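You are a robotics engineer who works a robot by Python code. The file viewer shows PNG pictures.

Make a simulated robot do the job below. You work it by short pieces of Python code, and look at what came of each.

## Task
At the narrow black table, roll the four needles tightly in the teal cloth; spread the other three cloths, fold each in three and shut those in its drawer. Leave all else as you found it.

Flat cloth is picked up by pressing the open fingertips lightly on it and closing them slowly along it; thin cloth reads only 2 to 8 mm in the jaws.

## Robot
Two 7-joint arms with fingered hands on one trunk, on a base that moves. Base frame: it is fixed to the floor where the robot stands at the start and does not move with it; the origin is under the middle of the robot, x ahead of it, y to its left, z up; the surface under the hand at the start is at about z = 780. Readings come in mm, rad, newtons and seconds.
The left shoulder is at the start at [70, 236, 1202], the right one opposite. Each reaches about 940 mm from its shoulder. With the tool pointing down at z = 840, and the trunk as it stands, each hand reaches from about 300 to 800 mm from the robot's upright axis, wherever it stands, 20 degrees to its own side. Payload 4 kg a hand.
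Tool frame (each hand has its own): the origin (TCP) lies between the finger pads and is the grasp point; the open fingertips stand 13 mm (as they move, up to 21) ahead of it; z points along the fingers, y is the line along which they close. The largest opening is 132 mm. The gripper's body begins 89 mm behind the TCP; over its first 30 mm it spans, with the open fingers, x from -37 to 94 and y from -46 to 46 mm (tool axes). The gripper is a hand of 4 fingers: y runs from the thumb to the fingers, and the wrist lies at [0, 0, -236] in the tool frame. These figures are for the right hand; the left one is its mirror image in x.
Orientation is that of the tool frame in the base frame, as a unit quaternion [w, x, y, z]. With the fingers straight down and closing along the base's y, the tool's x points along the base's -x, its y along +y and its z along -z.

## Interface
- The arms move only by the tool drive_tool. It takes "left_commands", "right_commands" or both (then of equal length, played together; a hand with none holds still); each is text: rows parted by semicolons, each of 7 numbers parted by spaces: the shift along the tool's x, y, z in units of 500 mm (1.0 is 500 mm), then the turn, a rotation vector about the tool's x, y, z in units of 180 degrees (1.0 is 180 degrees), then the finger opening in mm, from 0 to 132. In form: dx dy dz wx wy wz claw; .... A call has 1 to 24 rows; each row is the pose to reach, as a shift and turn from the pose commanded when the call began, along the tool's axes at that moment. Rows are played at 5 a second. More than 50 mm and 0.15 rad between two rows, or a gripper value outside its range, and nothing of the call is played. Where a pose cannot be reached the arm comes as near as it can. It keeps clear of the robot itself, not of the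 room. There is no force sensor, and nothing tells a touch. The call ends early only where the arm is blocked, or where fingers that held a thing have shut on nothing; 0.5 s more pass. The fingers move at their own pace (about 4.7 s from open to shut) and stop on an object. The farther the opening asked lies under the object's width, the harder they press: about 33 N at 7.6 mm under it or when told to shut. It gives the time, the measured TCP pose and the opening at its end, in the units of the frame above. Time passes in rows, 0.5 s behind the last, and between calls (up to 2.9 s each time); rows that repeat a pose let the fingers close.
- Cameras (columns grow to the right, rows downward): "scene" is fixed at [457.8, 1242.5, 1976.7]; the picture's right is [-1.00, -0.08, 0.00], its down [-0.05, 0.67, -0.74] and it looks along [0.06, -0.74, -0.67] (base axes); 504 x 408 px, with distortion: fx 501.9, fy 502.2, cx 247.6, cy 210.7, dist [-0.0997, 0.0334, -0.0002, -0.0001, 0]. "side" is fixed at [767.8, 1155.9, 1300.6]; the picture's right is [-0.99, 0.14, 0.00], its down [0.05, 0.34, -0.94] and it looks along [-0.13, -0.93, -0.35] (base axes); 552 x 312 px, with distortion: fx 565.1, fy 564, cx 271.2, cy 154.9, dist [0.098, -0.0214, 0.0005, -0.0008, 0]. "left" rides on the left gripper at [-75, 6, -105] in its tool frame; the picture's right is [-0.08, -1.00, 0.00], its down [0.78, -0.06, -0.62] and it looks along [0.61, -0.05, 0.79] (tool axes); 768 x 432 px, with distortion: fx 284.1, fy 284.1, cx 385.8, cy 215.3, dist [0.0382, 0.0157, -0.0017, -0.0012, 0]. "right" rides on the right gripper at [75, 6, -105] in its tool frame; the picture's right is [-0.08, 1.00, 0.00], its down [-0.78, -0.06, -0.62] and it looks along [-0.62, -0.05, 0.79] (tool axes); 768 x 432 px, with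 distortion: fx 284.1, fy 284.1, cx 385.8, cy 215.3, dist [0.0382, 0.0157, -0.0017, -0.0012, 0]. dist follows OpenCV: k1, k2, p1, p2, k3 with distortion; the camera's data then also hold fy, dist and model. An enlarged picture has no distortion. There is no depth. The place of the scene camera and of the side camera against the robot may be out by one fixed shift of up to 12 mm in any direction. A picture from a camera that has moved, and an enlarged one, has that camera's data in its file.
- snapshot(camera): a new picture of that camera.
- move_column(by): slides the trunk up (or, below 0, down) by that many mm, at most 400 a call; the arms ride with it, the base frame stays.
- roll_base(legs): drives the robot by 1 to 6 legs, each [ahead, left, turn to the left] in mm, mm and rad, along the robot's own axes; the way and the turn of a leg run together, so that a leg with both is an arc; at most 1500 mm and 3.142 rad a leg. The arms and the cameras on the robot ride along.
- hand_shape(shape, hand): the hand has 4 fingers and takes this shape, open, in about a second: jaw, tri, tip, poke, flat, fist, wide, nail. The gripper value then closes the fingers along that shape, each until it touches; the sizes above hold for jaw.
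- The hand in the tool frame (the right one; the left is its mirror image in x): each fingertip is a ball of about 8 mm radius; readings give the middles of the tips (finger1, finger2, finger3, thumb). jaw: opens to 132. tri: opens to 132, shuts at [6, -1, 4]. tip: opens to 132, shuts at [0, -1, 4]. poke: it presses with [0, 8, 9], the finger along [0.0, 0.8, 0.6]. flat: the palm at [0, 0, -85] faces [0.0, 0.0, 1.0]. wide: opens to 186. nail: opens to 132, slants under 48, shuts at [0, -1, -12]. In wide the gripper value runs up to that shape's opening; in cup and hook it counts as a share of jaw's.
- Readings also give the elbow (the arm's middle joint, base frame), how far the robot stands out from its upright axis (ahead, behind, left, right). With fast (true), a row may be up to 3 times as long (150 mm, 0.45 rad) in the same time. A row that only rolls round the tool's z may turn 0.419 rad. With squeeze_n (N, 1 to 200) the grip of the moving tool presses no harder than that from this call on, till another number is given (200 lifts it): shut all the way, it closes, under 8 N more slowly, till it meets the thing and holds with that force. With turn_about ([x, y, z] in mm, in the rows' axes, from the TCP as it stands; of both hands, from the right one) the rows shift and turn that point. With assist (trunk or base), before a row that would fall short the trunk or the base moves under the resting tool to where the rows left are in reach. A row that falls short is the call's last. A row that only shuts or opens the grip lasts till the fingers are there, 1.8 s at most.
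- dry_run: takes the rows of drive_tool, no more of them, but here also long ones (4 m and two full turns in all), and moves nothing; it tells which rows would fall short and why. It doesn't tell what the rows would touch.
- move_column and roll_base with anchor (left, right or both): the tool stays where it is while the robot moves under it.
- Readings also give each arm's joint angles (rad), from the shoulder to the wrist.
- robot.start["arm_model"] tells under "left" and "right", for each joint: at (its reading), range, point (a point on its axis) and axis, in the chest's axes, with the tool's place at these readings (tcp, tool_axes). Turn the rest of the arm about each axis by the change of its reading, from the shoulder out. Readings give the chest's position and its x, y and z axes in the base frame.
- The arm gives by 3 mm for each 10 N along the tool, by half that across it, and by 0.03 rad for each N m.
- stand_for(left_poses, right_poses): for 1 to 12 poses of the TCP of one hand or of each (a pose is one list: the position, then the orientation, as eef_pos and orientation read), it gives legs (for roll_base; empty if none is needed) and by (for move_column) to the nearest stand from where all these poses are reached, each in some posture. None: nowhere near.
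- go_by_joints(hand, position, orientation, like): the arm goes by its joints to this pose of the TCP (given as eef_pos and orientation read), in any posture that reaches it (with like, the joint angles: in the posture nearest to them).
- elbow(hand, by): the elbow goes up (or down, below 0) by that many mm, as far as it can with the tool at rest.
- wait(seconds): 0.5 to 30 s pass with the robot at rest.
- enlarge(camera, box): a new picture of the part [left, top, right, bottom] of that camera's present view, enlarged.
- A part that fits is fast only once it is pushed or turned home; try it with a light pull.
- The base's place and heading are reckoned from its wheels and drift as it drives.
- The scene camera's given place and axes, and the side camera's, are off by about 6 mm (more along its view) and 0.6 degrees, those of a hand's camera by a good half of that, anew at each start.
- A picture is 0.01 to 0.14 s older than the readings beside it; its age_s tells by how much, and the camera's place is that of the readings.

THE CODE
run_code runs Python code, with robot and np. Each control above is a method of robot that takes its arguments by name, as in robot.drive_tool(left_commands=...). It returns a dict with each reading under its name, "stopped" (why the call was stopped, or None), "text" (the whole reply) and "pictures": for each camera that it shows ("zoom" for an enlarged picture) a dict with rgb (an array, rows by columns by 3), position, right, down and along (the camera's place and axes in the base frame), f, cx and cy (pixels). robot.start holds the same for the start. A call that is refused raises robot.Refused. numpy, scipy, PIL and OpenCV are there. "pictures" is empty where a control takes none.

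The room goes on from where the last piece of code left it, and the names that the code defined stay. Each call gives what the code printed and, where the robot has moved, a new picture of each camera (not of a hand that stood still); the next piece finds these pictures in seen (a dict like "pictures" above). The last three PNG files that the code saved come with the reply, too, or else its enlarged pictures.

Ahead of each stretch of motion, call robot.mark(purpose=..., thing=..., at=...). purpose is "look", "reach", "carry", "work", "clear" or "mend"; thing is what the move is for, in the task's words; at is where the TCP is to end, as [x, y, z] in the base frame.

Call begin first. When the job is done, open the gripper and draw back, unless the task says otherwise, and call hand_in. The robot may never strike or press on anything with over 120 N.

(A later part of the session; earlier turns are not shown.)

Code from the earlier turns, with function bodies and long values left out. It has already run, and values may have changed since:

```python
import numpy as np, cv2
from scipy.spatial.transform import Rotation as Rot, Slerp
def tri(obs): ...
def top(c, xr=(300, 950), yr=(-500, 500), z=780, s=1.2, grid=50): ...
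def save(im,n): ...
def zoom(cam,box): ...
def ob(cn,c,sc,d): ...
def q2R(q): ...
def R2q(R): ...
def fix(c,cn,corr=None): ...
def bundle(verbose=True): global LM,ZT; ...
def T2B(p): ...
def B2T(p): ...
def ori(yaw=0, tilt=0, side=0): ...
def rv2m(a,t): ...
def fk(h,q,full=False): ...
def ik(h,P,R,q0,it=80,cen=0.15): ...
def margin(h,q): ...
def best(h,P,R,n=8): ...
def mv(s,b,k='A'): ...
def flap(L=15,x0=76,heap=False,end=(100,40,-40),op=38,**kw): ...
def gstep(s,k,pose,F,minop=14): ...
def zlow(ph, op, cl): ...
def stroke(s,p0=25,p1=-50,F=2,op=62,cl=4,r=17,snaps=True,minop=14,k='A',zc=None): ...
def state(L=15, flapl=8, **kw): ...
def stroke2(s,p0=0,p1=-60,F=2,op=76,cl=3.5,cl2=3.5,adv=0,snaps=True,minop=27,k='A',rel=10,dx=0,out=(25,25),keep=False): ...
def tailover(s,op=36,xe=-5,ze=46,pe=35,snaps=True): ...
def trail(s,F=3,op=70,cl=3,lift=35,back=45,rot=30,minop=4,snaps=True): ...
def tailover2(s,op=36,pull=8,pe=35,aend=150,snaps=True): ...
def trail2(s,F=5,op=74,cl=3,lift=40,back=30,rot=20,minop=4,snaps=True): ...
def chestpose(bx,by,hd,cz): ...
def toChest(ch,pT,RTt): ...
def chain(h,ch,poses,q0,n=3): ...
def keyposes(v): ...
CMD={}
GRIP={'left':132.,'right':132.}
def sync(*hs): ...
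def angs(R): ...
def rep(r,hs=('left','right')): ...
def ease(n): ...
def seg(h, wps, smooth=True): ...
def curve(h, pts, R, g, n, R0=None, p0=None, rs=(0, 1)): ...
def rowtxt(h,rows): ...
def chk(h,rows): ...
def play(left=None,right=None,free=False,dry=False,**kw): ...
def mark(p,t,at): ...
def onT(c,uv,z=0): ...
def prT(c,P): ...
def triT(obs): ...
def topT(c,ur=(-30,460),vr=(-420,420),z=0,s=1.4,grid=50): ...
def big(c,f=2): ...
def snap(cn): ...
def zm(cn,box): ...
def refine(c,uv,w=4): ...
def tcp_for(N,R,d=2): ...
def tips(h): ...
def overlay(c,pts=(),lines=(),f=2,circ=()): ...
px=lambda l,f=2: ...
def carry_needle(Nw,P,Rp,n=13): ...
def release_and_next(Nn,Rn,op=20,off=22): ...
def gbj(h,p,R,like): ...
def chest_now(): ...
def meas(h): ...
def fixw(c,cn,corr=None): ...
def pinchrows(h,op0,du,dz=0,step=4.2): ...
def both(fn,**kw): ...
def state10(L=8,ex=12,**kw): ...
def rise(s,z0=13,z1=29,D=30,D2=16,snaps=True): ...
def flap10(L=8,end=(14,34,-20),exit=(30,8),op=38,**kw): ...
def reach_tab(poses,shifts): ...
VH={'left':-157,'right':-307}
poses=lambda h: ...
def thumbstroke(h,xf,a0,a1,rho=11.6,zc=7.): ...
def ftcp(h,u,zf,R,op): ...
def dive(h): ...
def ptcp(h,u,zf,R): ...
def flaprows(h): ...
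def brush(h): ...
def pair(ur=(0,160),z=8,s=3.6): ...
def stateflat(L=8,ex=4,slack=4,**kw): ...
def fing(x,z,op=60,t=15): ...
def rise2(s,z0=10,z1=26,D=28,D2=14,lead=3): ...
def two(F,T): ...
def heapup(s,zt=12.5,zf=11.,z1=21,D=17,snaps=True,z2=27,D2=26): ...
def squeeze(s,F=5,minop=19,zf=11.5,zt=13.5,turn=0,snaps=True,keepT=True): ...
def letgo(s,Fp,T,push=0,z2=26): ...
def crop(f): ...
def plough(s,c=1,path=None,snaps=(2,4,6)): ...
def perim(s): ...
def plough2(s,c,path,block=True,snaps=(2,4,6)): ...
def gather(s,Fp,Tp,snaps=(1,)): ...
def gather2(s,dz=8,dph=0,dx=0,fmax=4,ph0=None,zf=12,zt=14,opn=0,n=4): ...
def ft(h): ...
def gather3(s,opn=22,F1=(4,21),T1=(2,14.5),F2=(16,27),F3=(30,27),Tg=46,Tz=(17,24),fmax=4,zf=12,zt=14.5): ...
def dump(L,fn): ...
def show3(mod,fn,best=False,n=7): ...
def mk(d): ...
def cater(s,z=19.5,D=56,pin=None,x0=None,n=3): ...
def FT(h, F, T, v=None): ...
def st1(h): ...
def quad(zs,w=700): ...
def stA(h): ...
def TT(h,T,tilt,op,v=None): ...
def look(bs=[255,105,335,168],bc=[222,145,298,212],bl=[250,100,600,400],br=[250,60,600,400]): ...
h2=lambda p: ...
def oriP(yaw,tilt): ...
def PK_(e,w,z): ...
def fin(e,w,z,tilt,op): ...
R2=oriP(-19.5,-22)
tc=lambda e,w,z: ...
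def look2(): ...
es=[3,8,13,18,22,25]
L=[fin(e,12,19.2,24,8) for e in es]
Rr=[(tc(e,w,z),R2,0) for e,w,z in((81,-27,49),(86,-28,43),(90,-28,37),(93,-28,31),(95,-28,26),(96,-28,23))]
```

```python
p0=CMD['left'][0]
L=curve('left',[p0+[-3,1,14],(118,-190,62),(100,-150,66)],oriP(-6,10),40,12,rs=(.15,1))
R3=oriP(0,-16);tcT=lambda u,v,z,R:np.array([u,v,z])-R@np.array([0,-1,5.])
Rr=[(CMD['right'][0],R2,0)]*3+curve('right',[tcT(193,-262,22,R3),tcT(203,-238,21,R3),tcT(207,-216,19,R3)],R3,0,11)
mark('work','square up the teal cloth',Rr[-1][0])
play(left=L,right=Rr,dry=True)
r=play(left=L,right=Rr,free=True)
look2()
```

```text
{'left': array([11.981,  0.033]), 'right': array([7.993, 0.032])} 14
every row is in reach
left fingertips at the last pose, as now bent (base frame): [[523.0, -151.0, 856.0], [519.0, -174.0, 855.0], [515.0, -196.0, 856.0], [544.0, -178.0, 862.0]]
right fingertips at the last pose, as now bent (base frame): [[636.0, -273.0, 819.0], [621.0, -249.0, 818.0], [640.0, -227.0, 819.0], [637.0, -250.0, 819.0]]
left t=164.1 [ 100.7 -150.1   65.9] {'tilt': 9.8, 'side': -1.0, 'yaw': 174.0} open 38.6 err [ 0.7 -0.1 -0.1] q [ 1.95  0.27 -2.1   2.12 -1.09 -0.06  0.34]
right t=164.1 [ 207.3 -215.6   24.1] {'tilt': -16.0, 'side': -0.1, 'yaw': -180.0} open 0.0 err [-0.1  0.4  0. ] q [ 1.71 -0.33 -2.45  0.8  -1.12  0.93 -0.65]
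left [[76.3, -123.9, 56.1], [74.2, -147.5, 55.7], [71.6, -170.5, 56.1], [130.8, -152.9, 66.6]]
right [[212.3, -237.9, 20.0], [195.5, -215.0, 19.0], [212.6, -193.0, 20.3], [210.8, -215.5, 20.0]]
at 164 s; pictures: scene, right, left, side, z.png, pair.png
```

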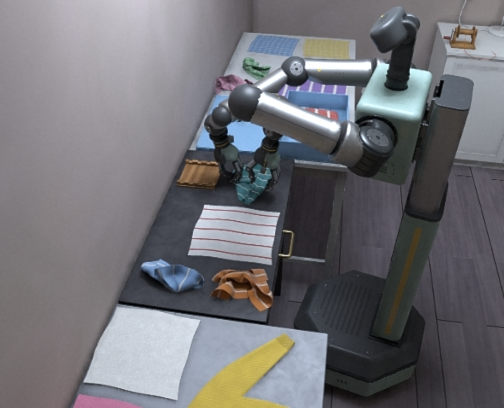

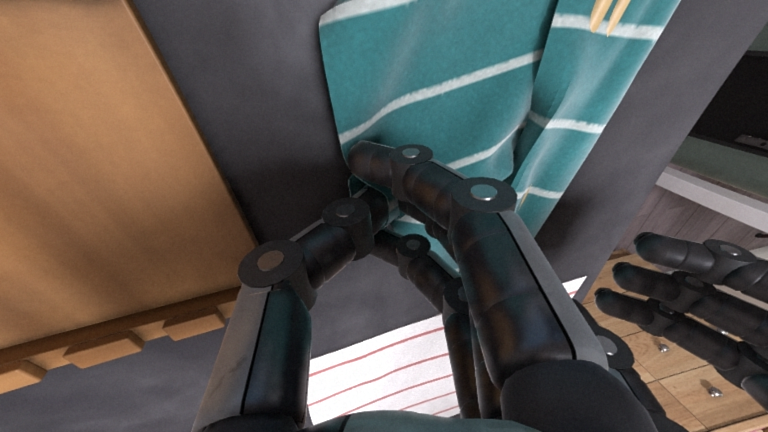

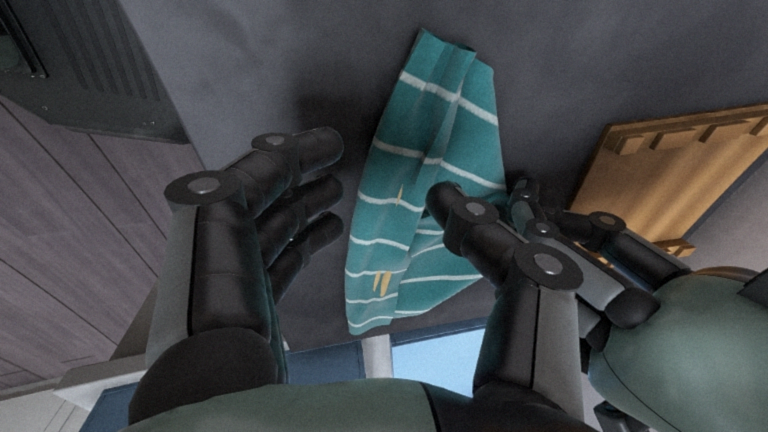

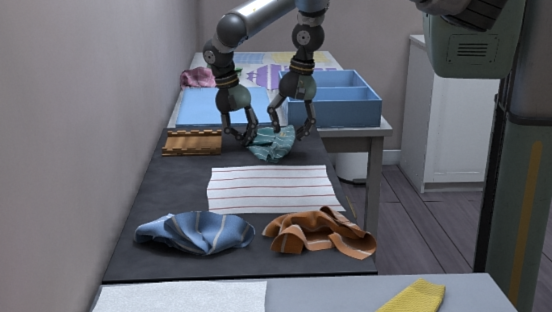

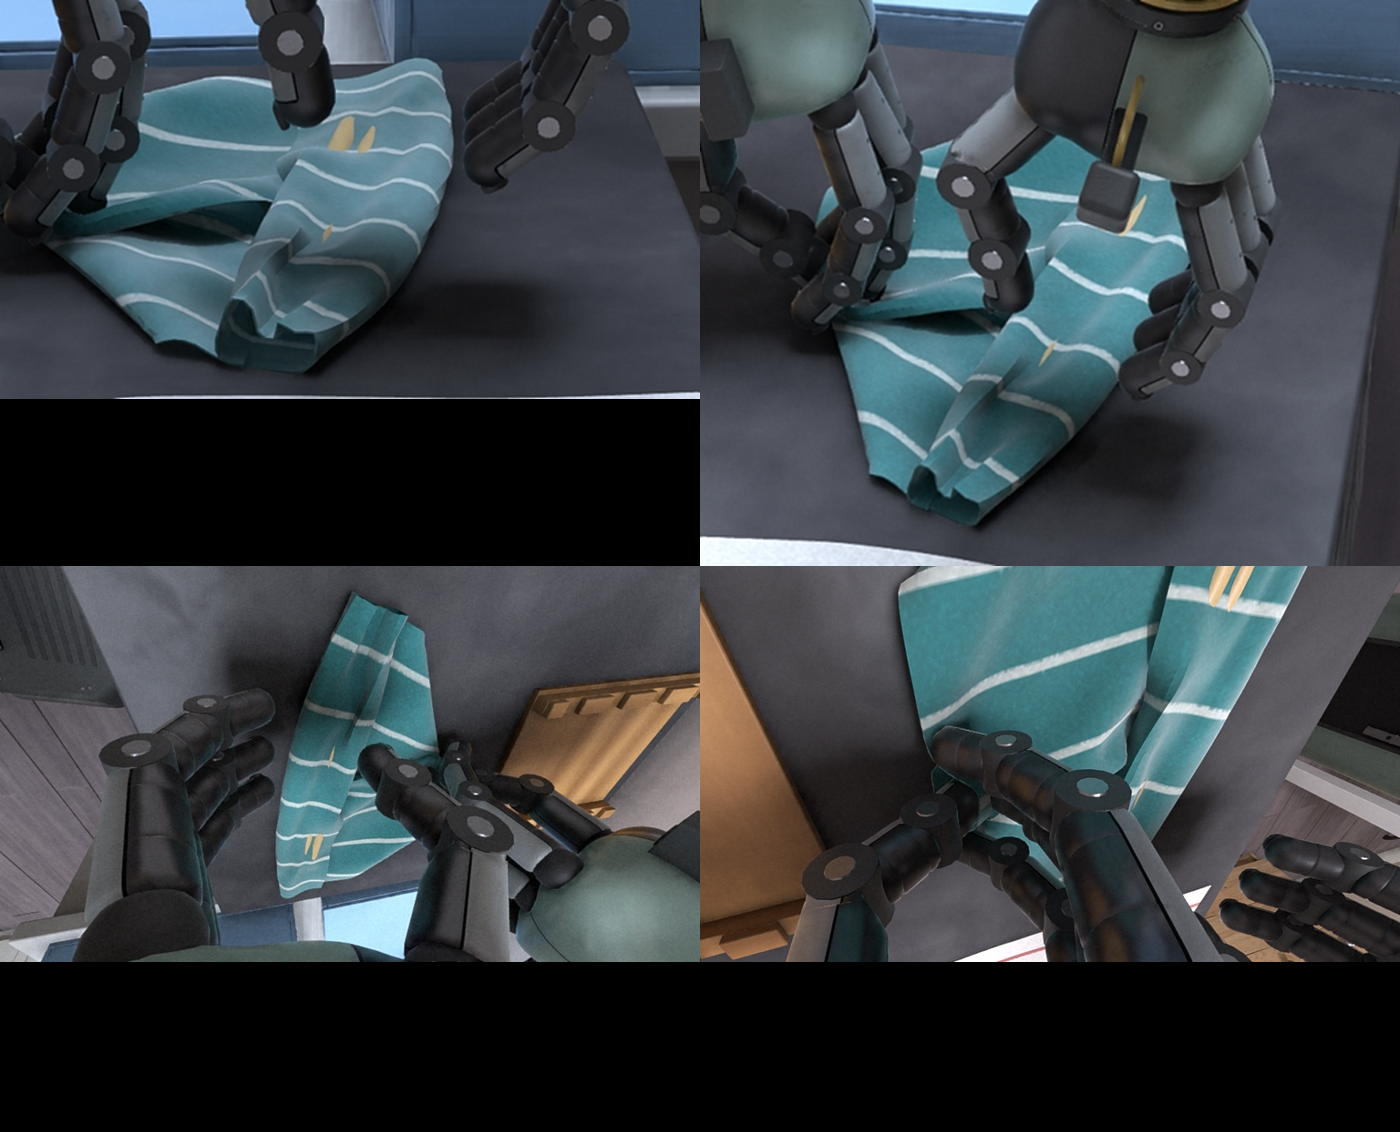

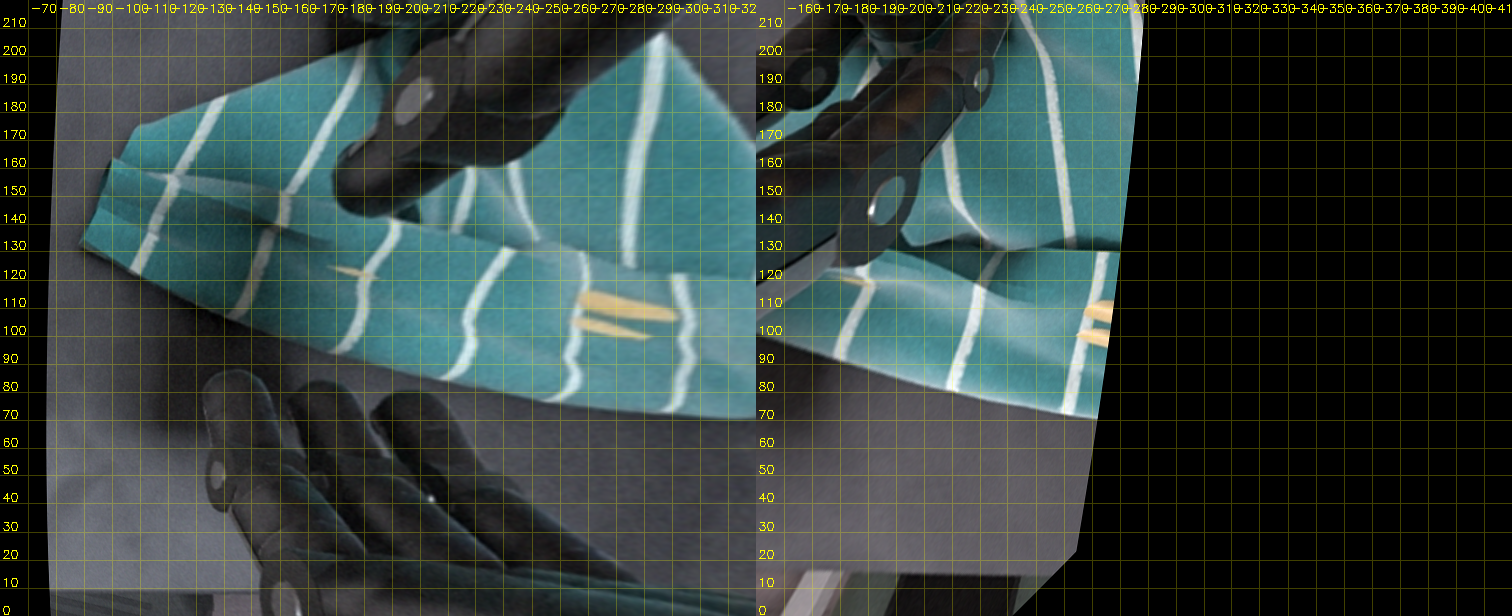

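```python
R4=oriP(-10,-4)
Rr=curve('right',[tcT(205,-232,19,R4),tcT(203,-247,17,R4)],R4,0,6)
p=Rr[-1][0];e=np.array([np.cos(np.radians(10)),-np.sin(np.radians(10)),0])
Rr+=[(p+e*o/2+[0,0,dz],R4,o) for o,dz in((6,0),(12,1),(18,2),(24,6))]
Rr+=curve('right',[p+e*10+[0,0,30],(160,-275,62),(105,-290,56)],oriP(-12,-6),44,10,R0=R4,p0=Rr[-1][0])
mark('clear','loose end of the teal cloth',Rr[-1][0])
play(right=Rr,dry=True)
r=play(right=Rr,free=True)
look2()
```

```text
{'right': array([21.997,  0.046])} 20
every row is in reach
right fingertips at the last pose, as now bent (base frame): [[524.0, -339.0, 852.0], [514.0, -312.0, 848.0], [537.0, -295.0, 852.0], [529.0, -317.0, 851.0]]
right t=169.3 [ 105.2 -290.5   56.3] {'tilt': -6.0, 'side': 1.6, 'yaw': 168.0} open 44.3 err [ 0.2 -0.5  0.3] q [ 1.85  0.29 -2.06  1.75 -1.14  0.3  -0.16]
left [[76.5, -124.5, 56.3], [74.5, -148.2, 55.9], [71.9, -171.2, 56.3], [131.1, -153.6, 66.8]]
right [[70.5, -306.9, 54.1], [75.8, -283.6, 54.2], [80.7, -261.8, 54.9], [136.3, -297.0, 49.8]]
at 169 s; pictures: scene, right, side, z.png, pair.png
```

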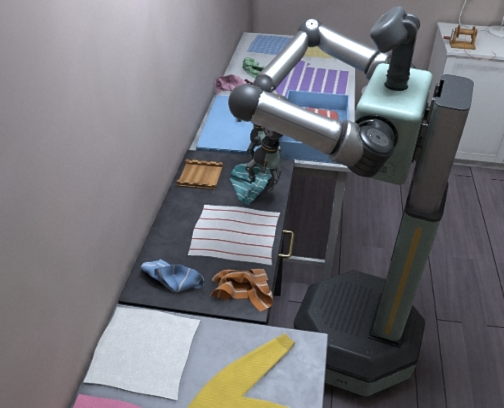

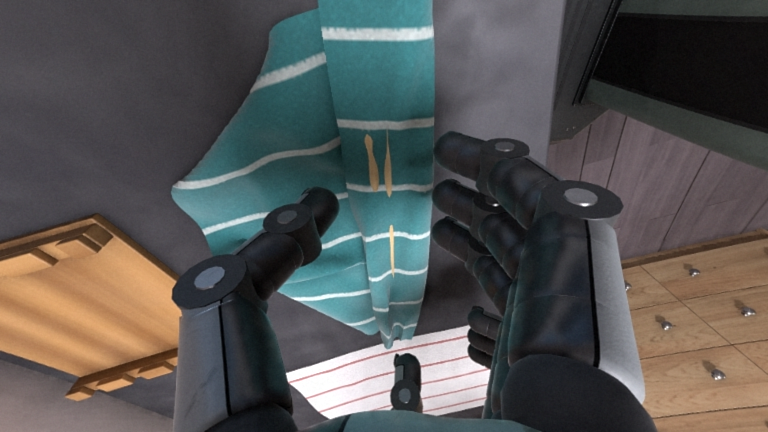

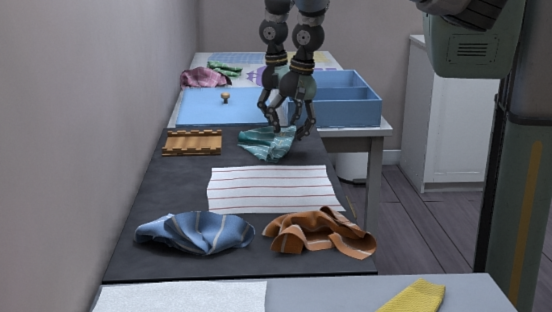

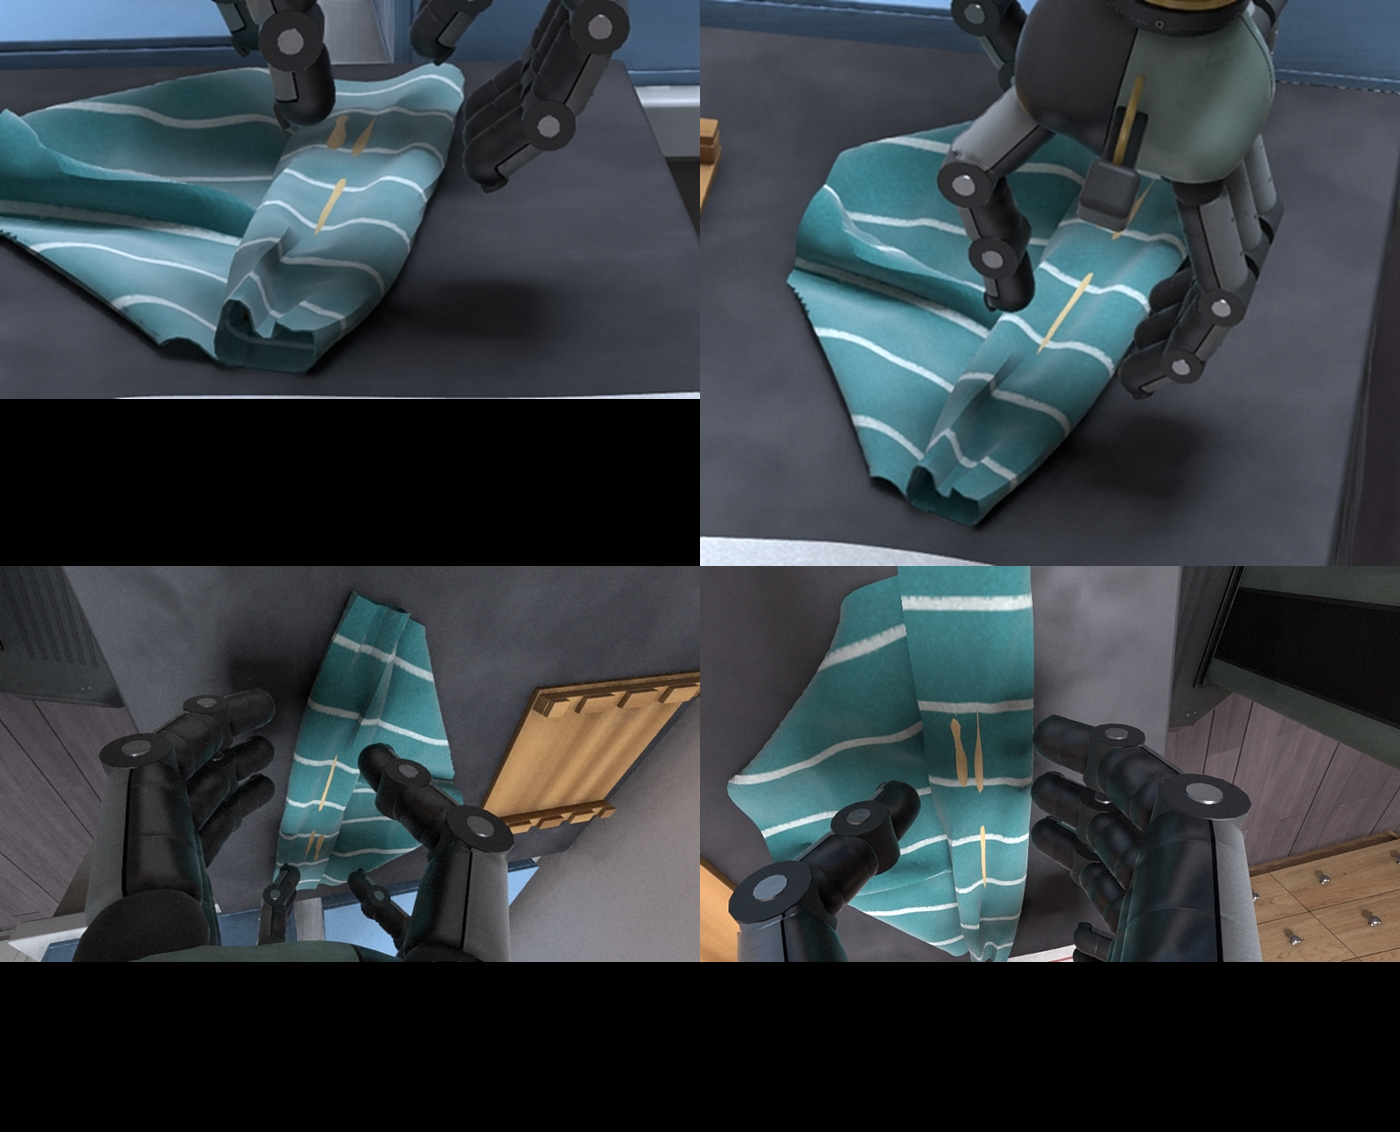

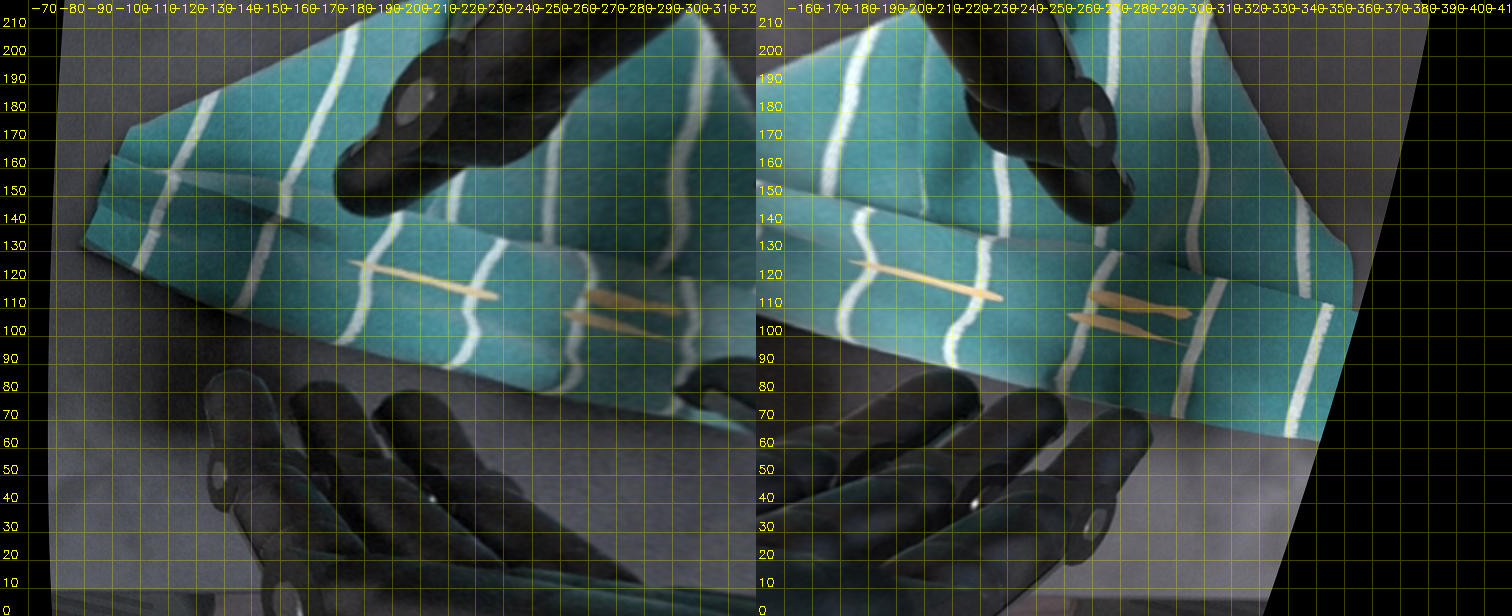

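```python
PF={'o':np.array([122.,-231,0]),'a':-14}
WW={'left':76,'right':-64}
def thm(e,w,z,tilt=0,op=6):
    R=oriP(PF['a'],tilt);return PK_(e,w,z)-R@np.array([0,-10-op/2,4.]),R,op
def st2(h):
    p,R,op=thm(-34,WW[h],21.6)
    rows=curve(h,[p+[-2,0,18],p],R,op,9)
    return rows+[thm(e,WW[h],21.6) for e in(-30,-24,-17,-10,-3,4,10,14)]
mark('work','roll the needles in the teal cloth',st2('left')[-1][0])
both(st2,dry=True)
r=both(st2)
look2()
```

```text
{'left': array([7.   , 0.025]), 'right': array([10.756,  0.013])} 17
every row is in reach
left fingertips at the last pose, as now bent (base frame): [[551.0, -156.0, 817.0], [543.0, -177.0, 816.0], [536.0, -199.0, 817.0], [597.0, -196.0, 818.0]]
right fingertips at the last pose, as now bent (base frame): [[491.0, -331.0, 819.0], [498.0, -309.0, 819.0], [506.0, -287.0, 819.0], [557.0, -329.0, 821.0]]
left t=173.3 [ 141.2 -158.    25.4] {'tilt': 0.1, 'side': 0.2, 'yaw': 165.9} open 5.7 err [-0.1 -0.5 -0.2] q [ 1.86  0.26 -2.17  1.82 -1.    0.14 -0.06]
right t=173.3 [ 107.2 -293.3   25.2] {'tilt': 0.1, 'side': -0.2, 'yaw': 166.3} open 5.7 err [-0.3  0.  -0.4] q [ 1.8   0.3  -2.08  1.82 -1.09  0.1  -0.08]
left [[136.4, -132.9, 20.2], [130.4, -155.5, 20.9], [125.0, -177.7, 20.6], [153.1, -160.5, 20.9]]
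right [[91.3, -313.1, 20.3], [96.9, -291.1, 20.0], [102.6, -268.5, 18.9], [119.0, -295.0, 22.7]]
at 173 s; pictures: scene, right, left, side, z.png, pair.png
```

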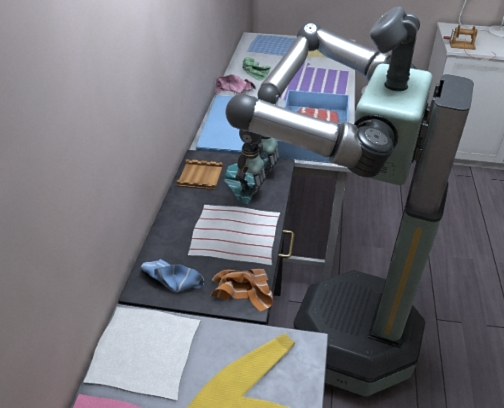

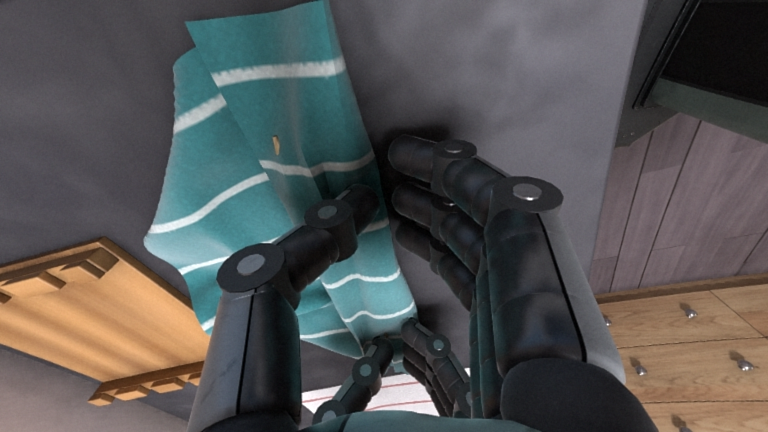

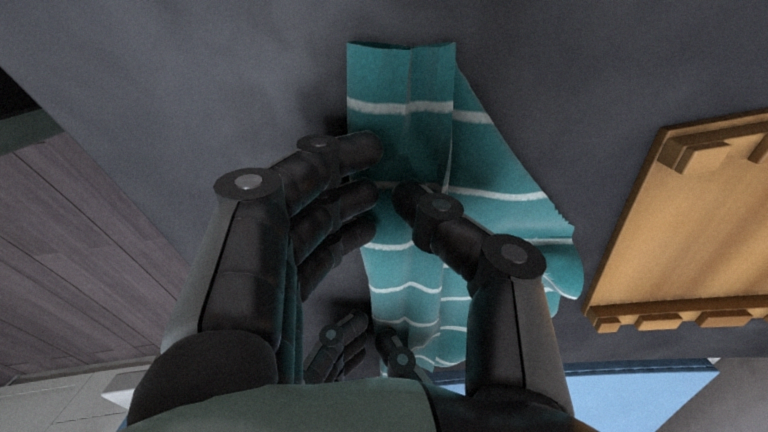

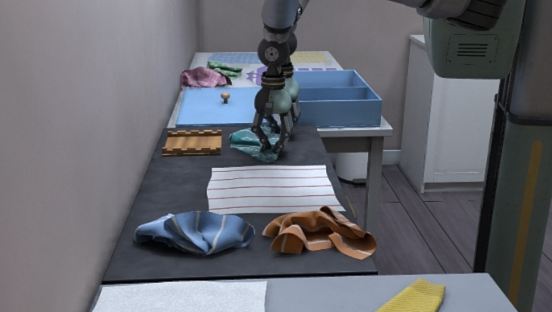

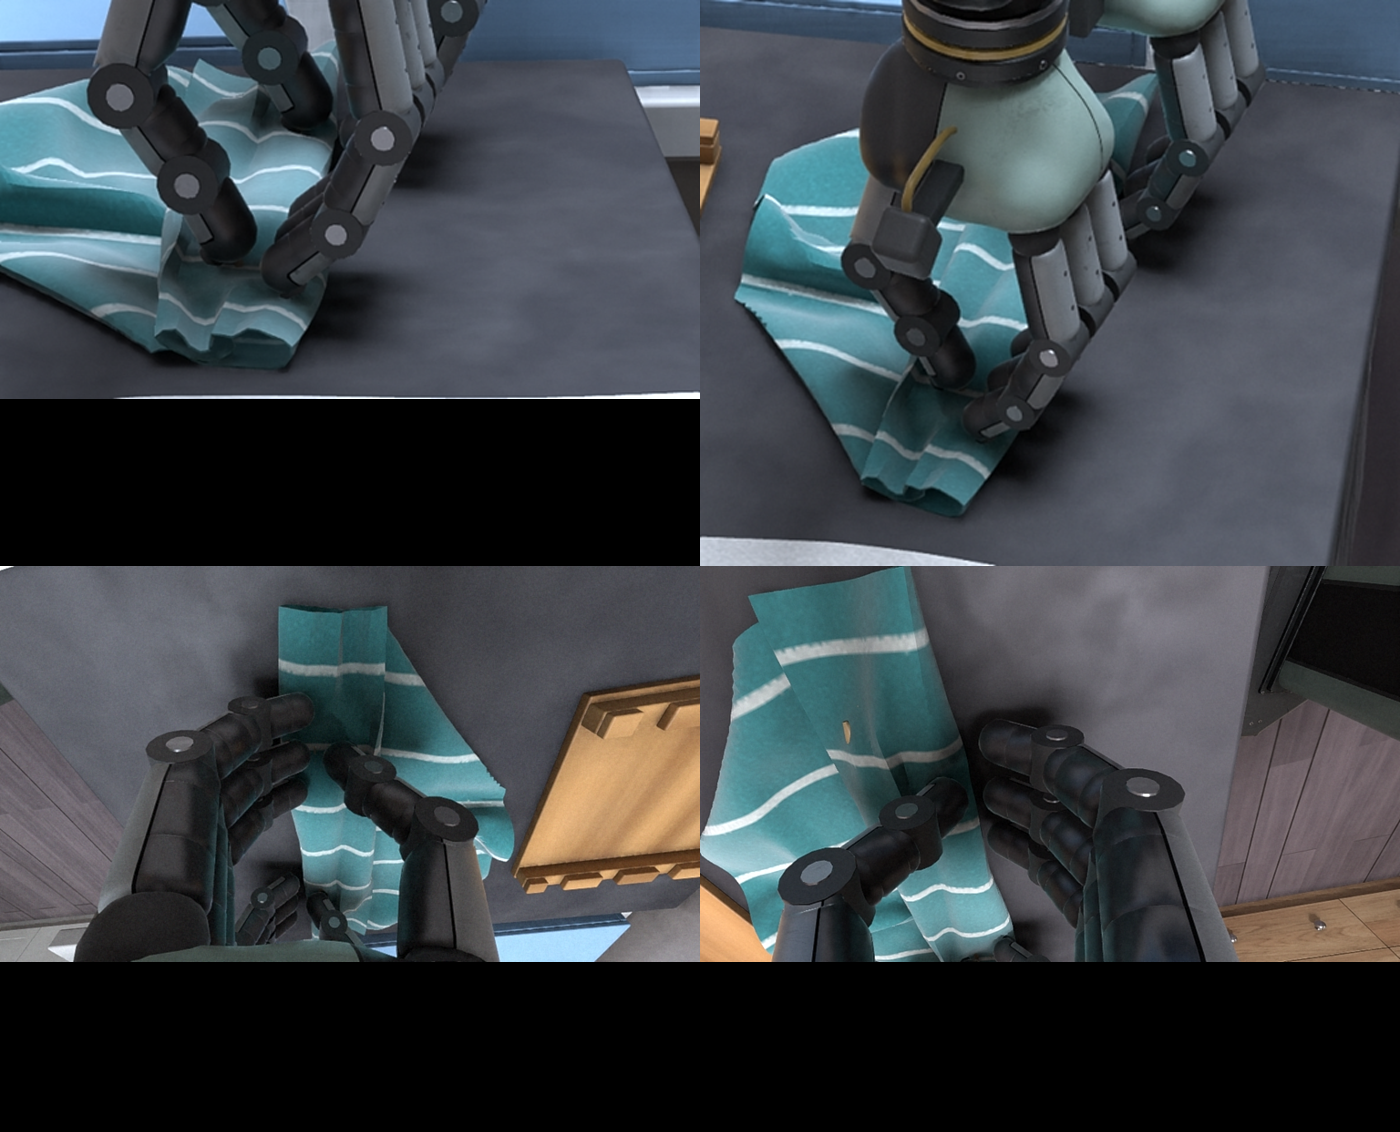

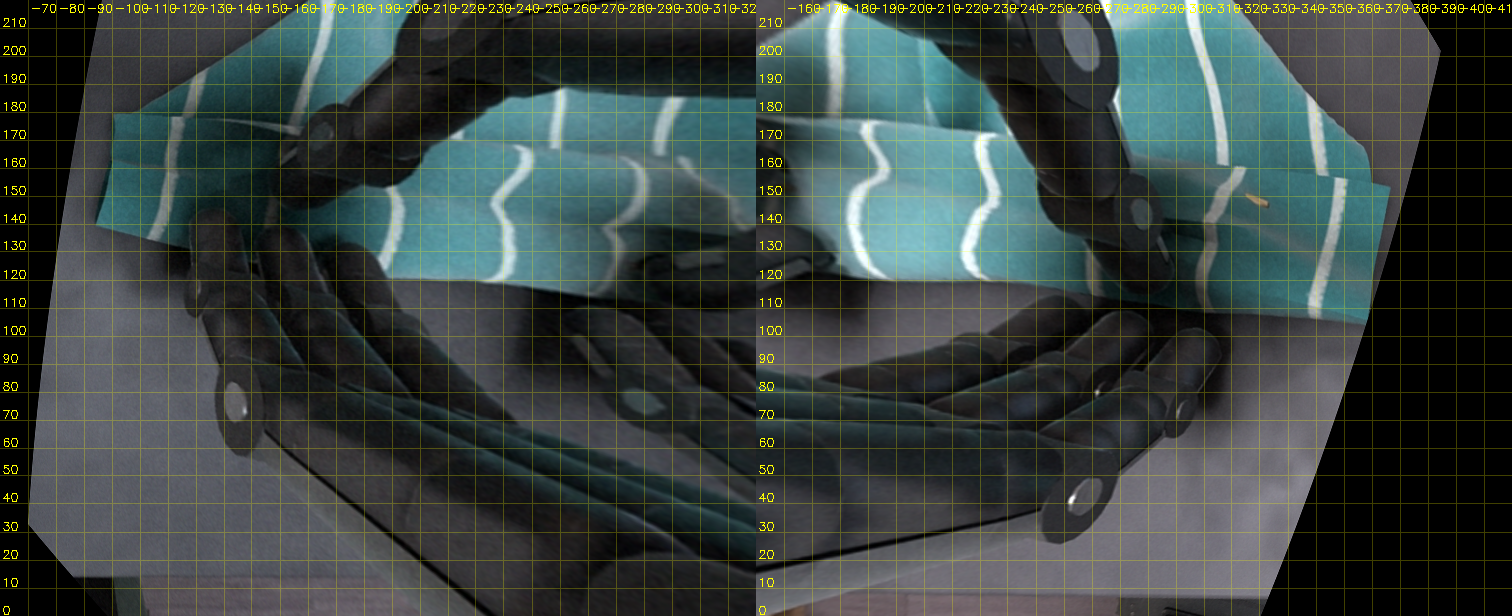

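```python
PF={'o':np.array([157.,-236,0]),'a':-6.5}
WW={'left':66,'right':-68};ET={'left':45,'right':57}
def FTp(F,T,w):
    F=np.array(F,float);T=np.array(T,float);d=T-F;D=np.hypot(*d);ww=np.sqrt(D*D-1);ph=np.arctan2(d[1],d[0])-np.arcsin(1/D)
    op=max(ww-18,0);R=oriP(PF['a'],np.degrees(ph));return PK_(F[0],w,F[1])-R@np.array([0,8+op/2,5.]),R,float(op)
def st3(h):
    p,R,op=FTp((-23,21),(ET[h],12.7),WW[h]);p0=CMD[h][0]
    rows=curve(h,[p0+[0,0,14],(p0+p)/2+[0,0,26],p+[0,0,20]],R,op,9)
    rows+=[(p+[0,0,dz],R,op) for dz in(12,5,1,0)]
    rows+=[(p+np.array([-100,0,0])*s,R,op) for s in ease(10)]
    return rows
mark('work','slide the teal cloth back for room to roll',st3('left')[-1][0])
both(st3,dry=True)
r=both(st3)
look2()
```

```text
{'left': array([12.4  ,  0.021]), 'right': array([12.916,  0.019])} 23
every row is in reach
left fingertips at the last pose, as now bent (base frame): [[496.0, -170.0, 815.0], [491.0, -193.0, 815.0], [487.0, -215.0, 814.0], [514.0, -197.0, 812.0]]
right fingertips at the last pose, as now bent (base frame): [[468.0, -348.0, 816.0], [473.0, -325.0, 816.0], [477.0, -302.0, 815.0], [496.0, -330.0, 815.0]]
left t=178.3 [  74.5 -172.6   21.6] {'tilt': -7.6, 'side': 1.3, 'yaw': 173.3} open 50.5 err [-0.5 -0.9  0.2] q [ 1.8   0.24 -2.09  1.87 -1.05  0.21  0.15]
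right t=178.3 [  66.1 -305.8   22.1] {'tilt': -6.1, 'side': 0.5, 'yaw': 173.5} open 62.6 err [ 0.4 -0.4  0.7] q [ 1.8   0.35 -2.1   1.87 -1.11  0.18 -0.21]
left [[44.0, -145.4, 21.3], [40.8, -169.0, 21.1], [38.6, -191.8, 20.5], [108.4, -176.4, 12.6]]
right [[24.4, -324.6, 20.8], [27.0, -302.0, 21.3], [28.0, -278.3, 20.0], [106.3, -310.0, 14.0]]
at 179 s; pictures: scene, right, left, side, z.png, pair.png
```

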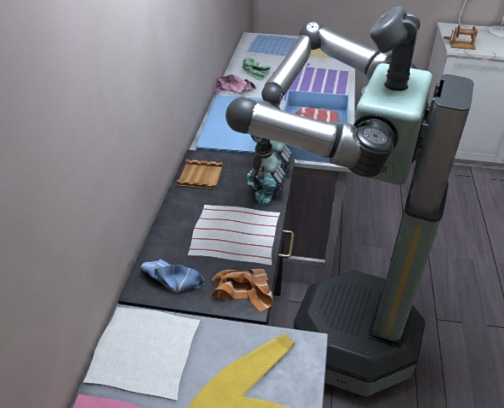

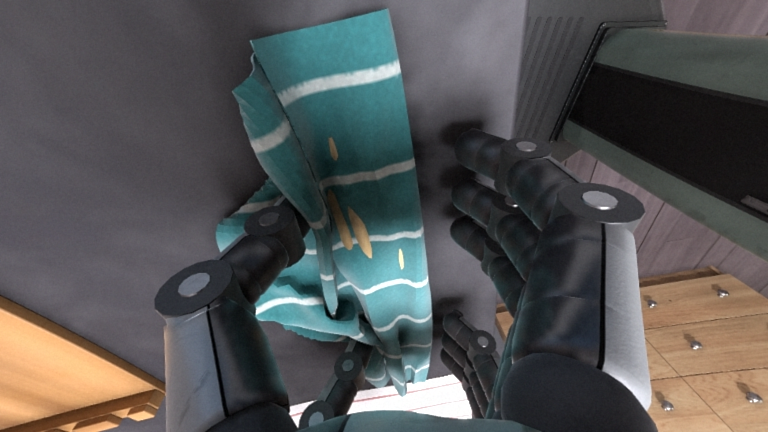

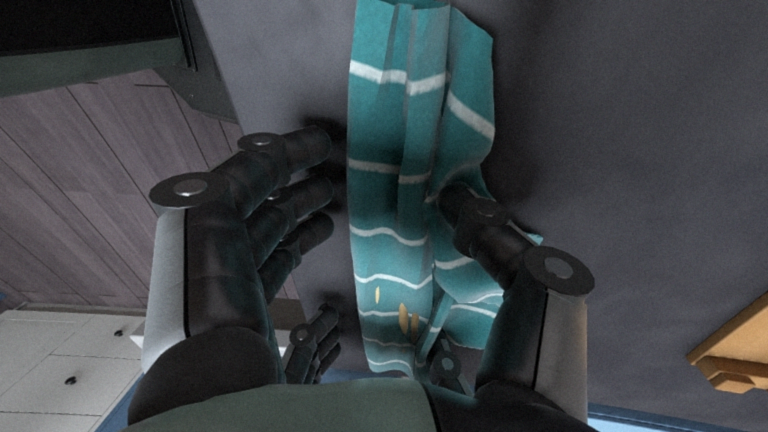

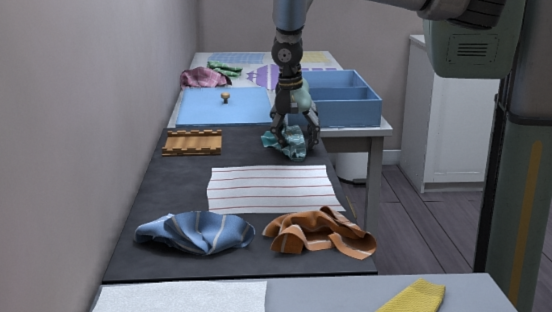

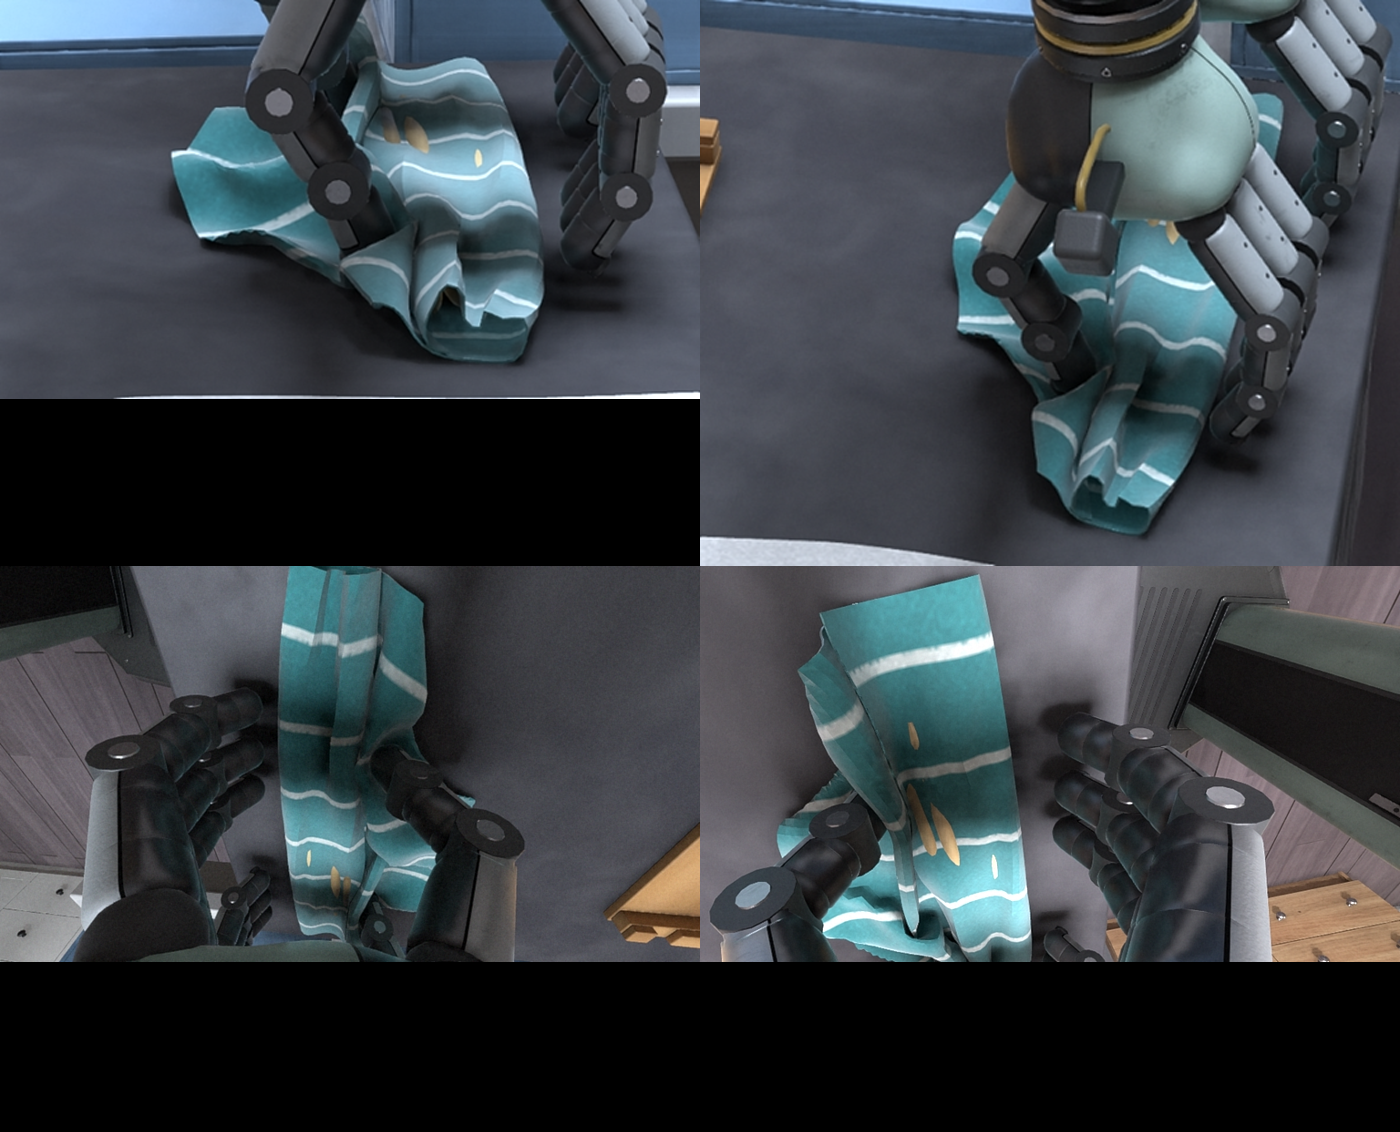

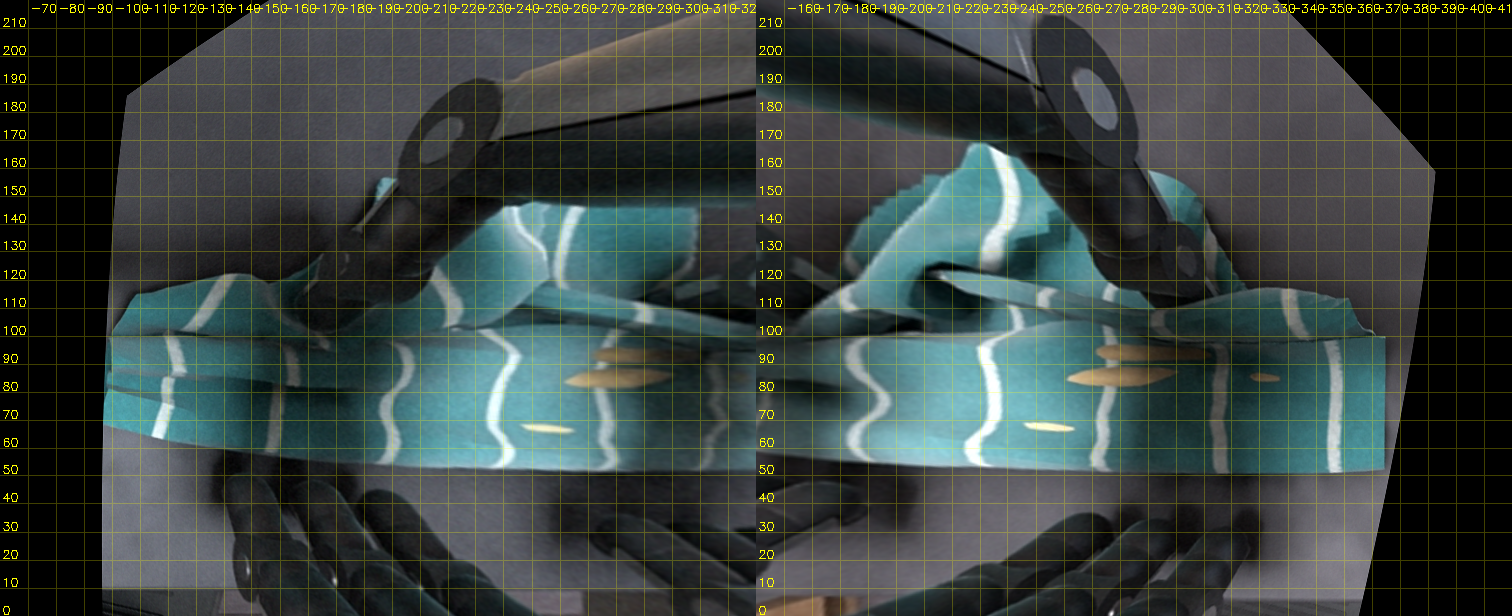

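```python
a=zm('side',[300,134,324,156]);im=big(a,2)
for h in('left',):
    T_=tips(h)
    for t in T_[:1]:
        for d in([0,0,0],[0,0,-8],[0,0,-12],[8,0,0],[-8,0,0]):
            q=np.array(prT(a,t+np.array(d))).ravel()*2;cv2.circle(im,(int(q[0]),int(q[1])),3,(255,0,0),-1)
save(im,'a.png')
b=zm('left',[290,290,360,370]);save(big(b,2),'b.png')
```

```text
at 179 s; pictures: a.png, b.png
```

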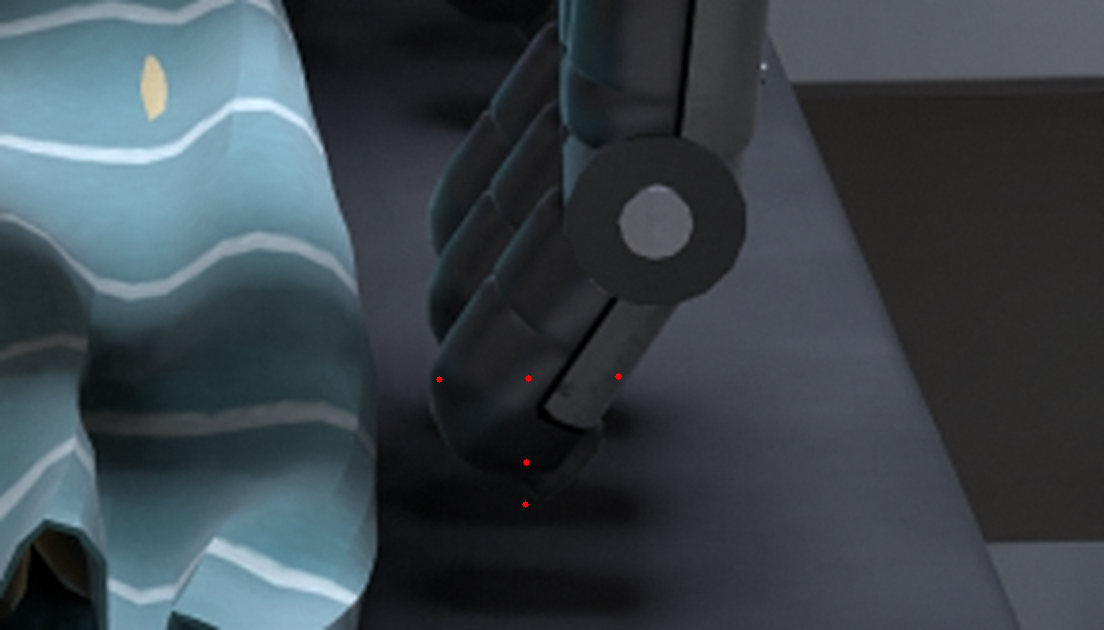

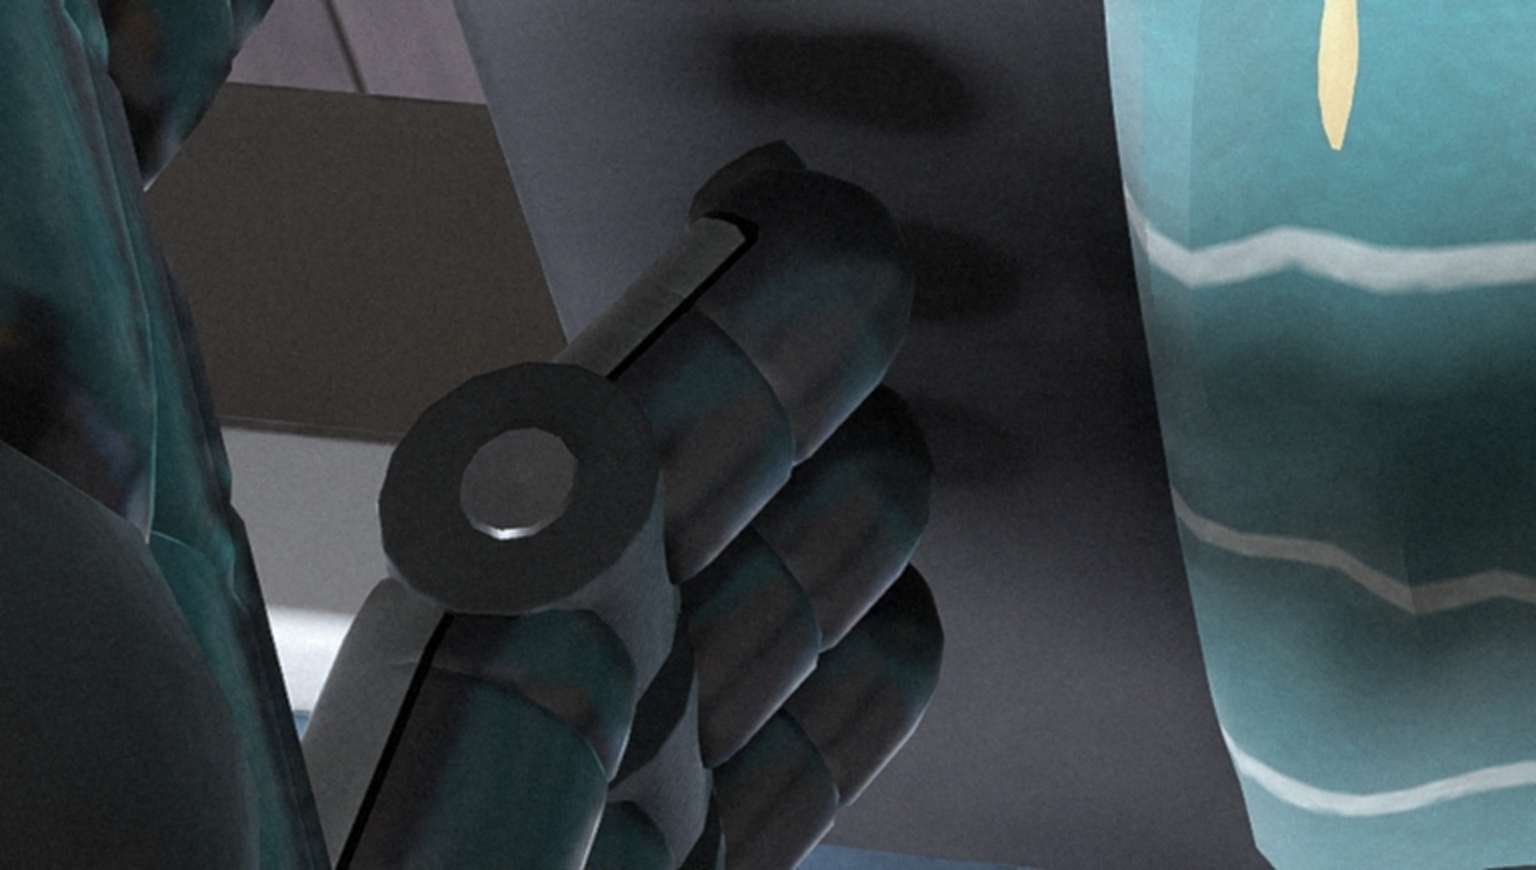

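```python
DX={'left':42,'right':52}
def st4(h):
    t=tips(h)[3];p0,R0=CMD[h];op=GRIP[h];R=oriP(-4,-10)
    T0=p0+R0@np.array([0,-10-op/2,4.])
    rows=[]
    for s in ease(8):
        Ri=R0@Rot.from_rotvec(Rot.from_matrix(R0.T@R).as_rotvec()*min(1,s*3)).as_matrix()
        rows.append((T0+[DX[h]*s,0,-.2]-Ri@np.array([0,-10-op/2,4.]),Ri,op))
    p=rows[-1][0]
    rows+=curve(h,[p+[0,0,14],(85,p[1],58),(62,p[1],58)],oriP(-3,30),8,13,R0=R,p0=p,rs=(.15,1))
    return rows
mark('work','draw the loose end of the teal cloth straight',st4('left')[7][0])
both(st4,dry=True)
r=both(st4,free=True)
look2()
```

```text
{'left': array([8.842, 0.063]), 'right': array([8.927, 0.063])} 21
every row is in reach
left fingertips at the last pose, as now bent (base frame): [[467.0, -169.0, 834.0], [463.0, -192.0, 834.0], [460.0, -215.0, 834.0], [521.0, -200.0, 869.0]]
right fingertips at the last pose, as now bent (base frame): [[446.0, -347.0, 832.0], [449.0, -325.0, 832.0], [452.0, -302.0, 831.0], [517.0, -334.0, 873.0]]
left t=183.8 [  62.3 -173.6   57.8] {'tilt': 29.9, 'side': -1.5, 'yaw': 176.6} open 8.1 err [ 0.3 -0.4 -0.2] q [ 1.98 -0.14 -2.15  2.26 -1.25 -0.37  0.96]
right t=183.8 [  61.5 -307.9   57.9] {'tilt': 29.8, 'side': -1.9, 'yaw': 177.2} open 7.6 err [-0.5 -0.7 -0.1] q [ 1.9   0.36 -2.18  2.38 -1.1  -0.64  0.16]
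left [[56.2, -150.8, 48.6], [53.7, -172.0, 47.0], [53.3, -195.4, 46.3], [76.0, -174.4, 62.0]]
right [[52.6, -331.1, 48.0], [54.0, -307.8, 46.5], [55.2, -284.4, 46.6], [76.0, -308.4, 62.5]]
at 184 s; pictures: scene, right, left, side, z.png, pair.png
```

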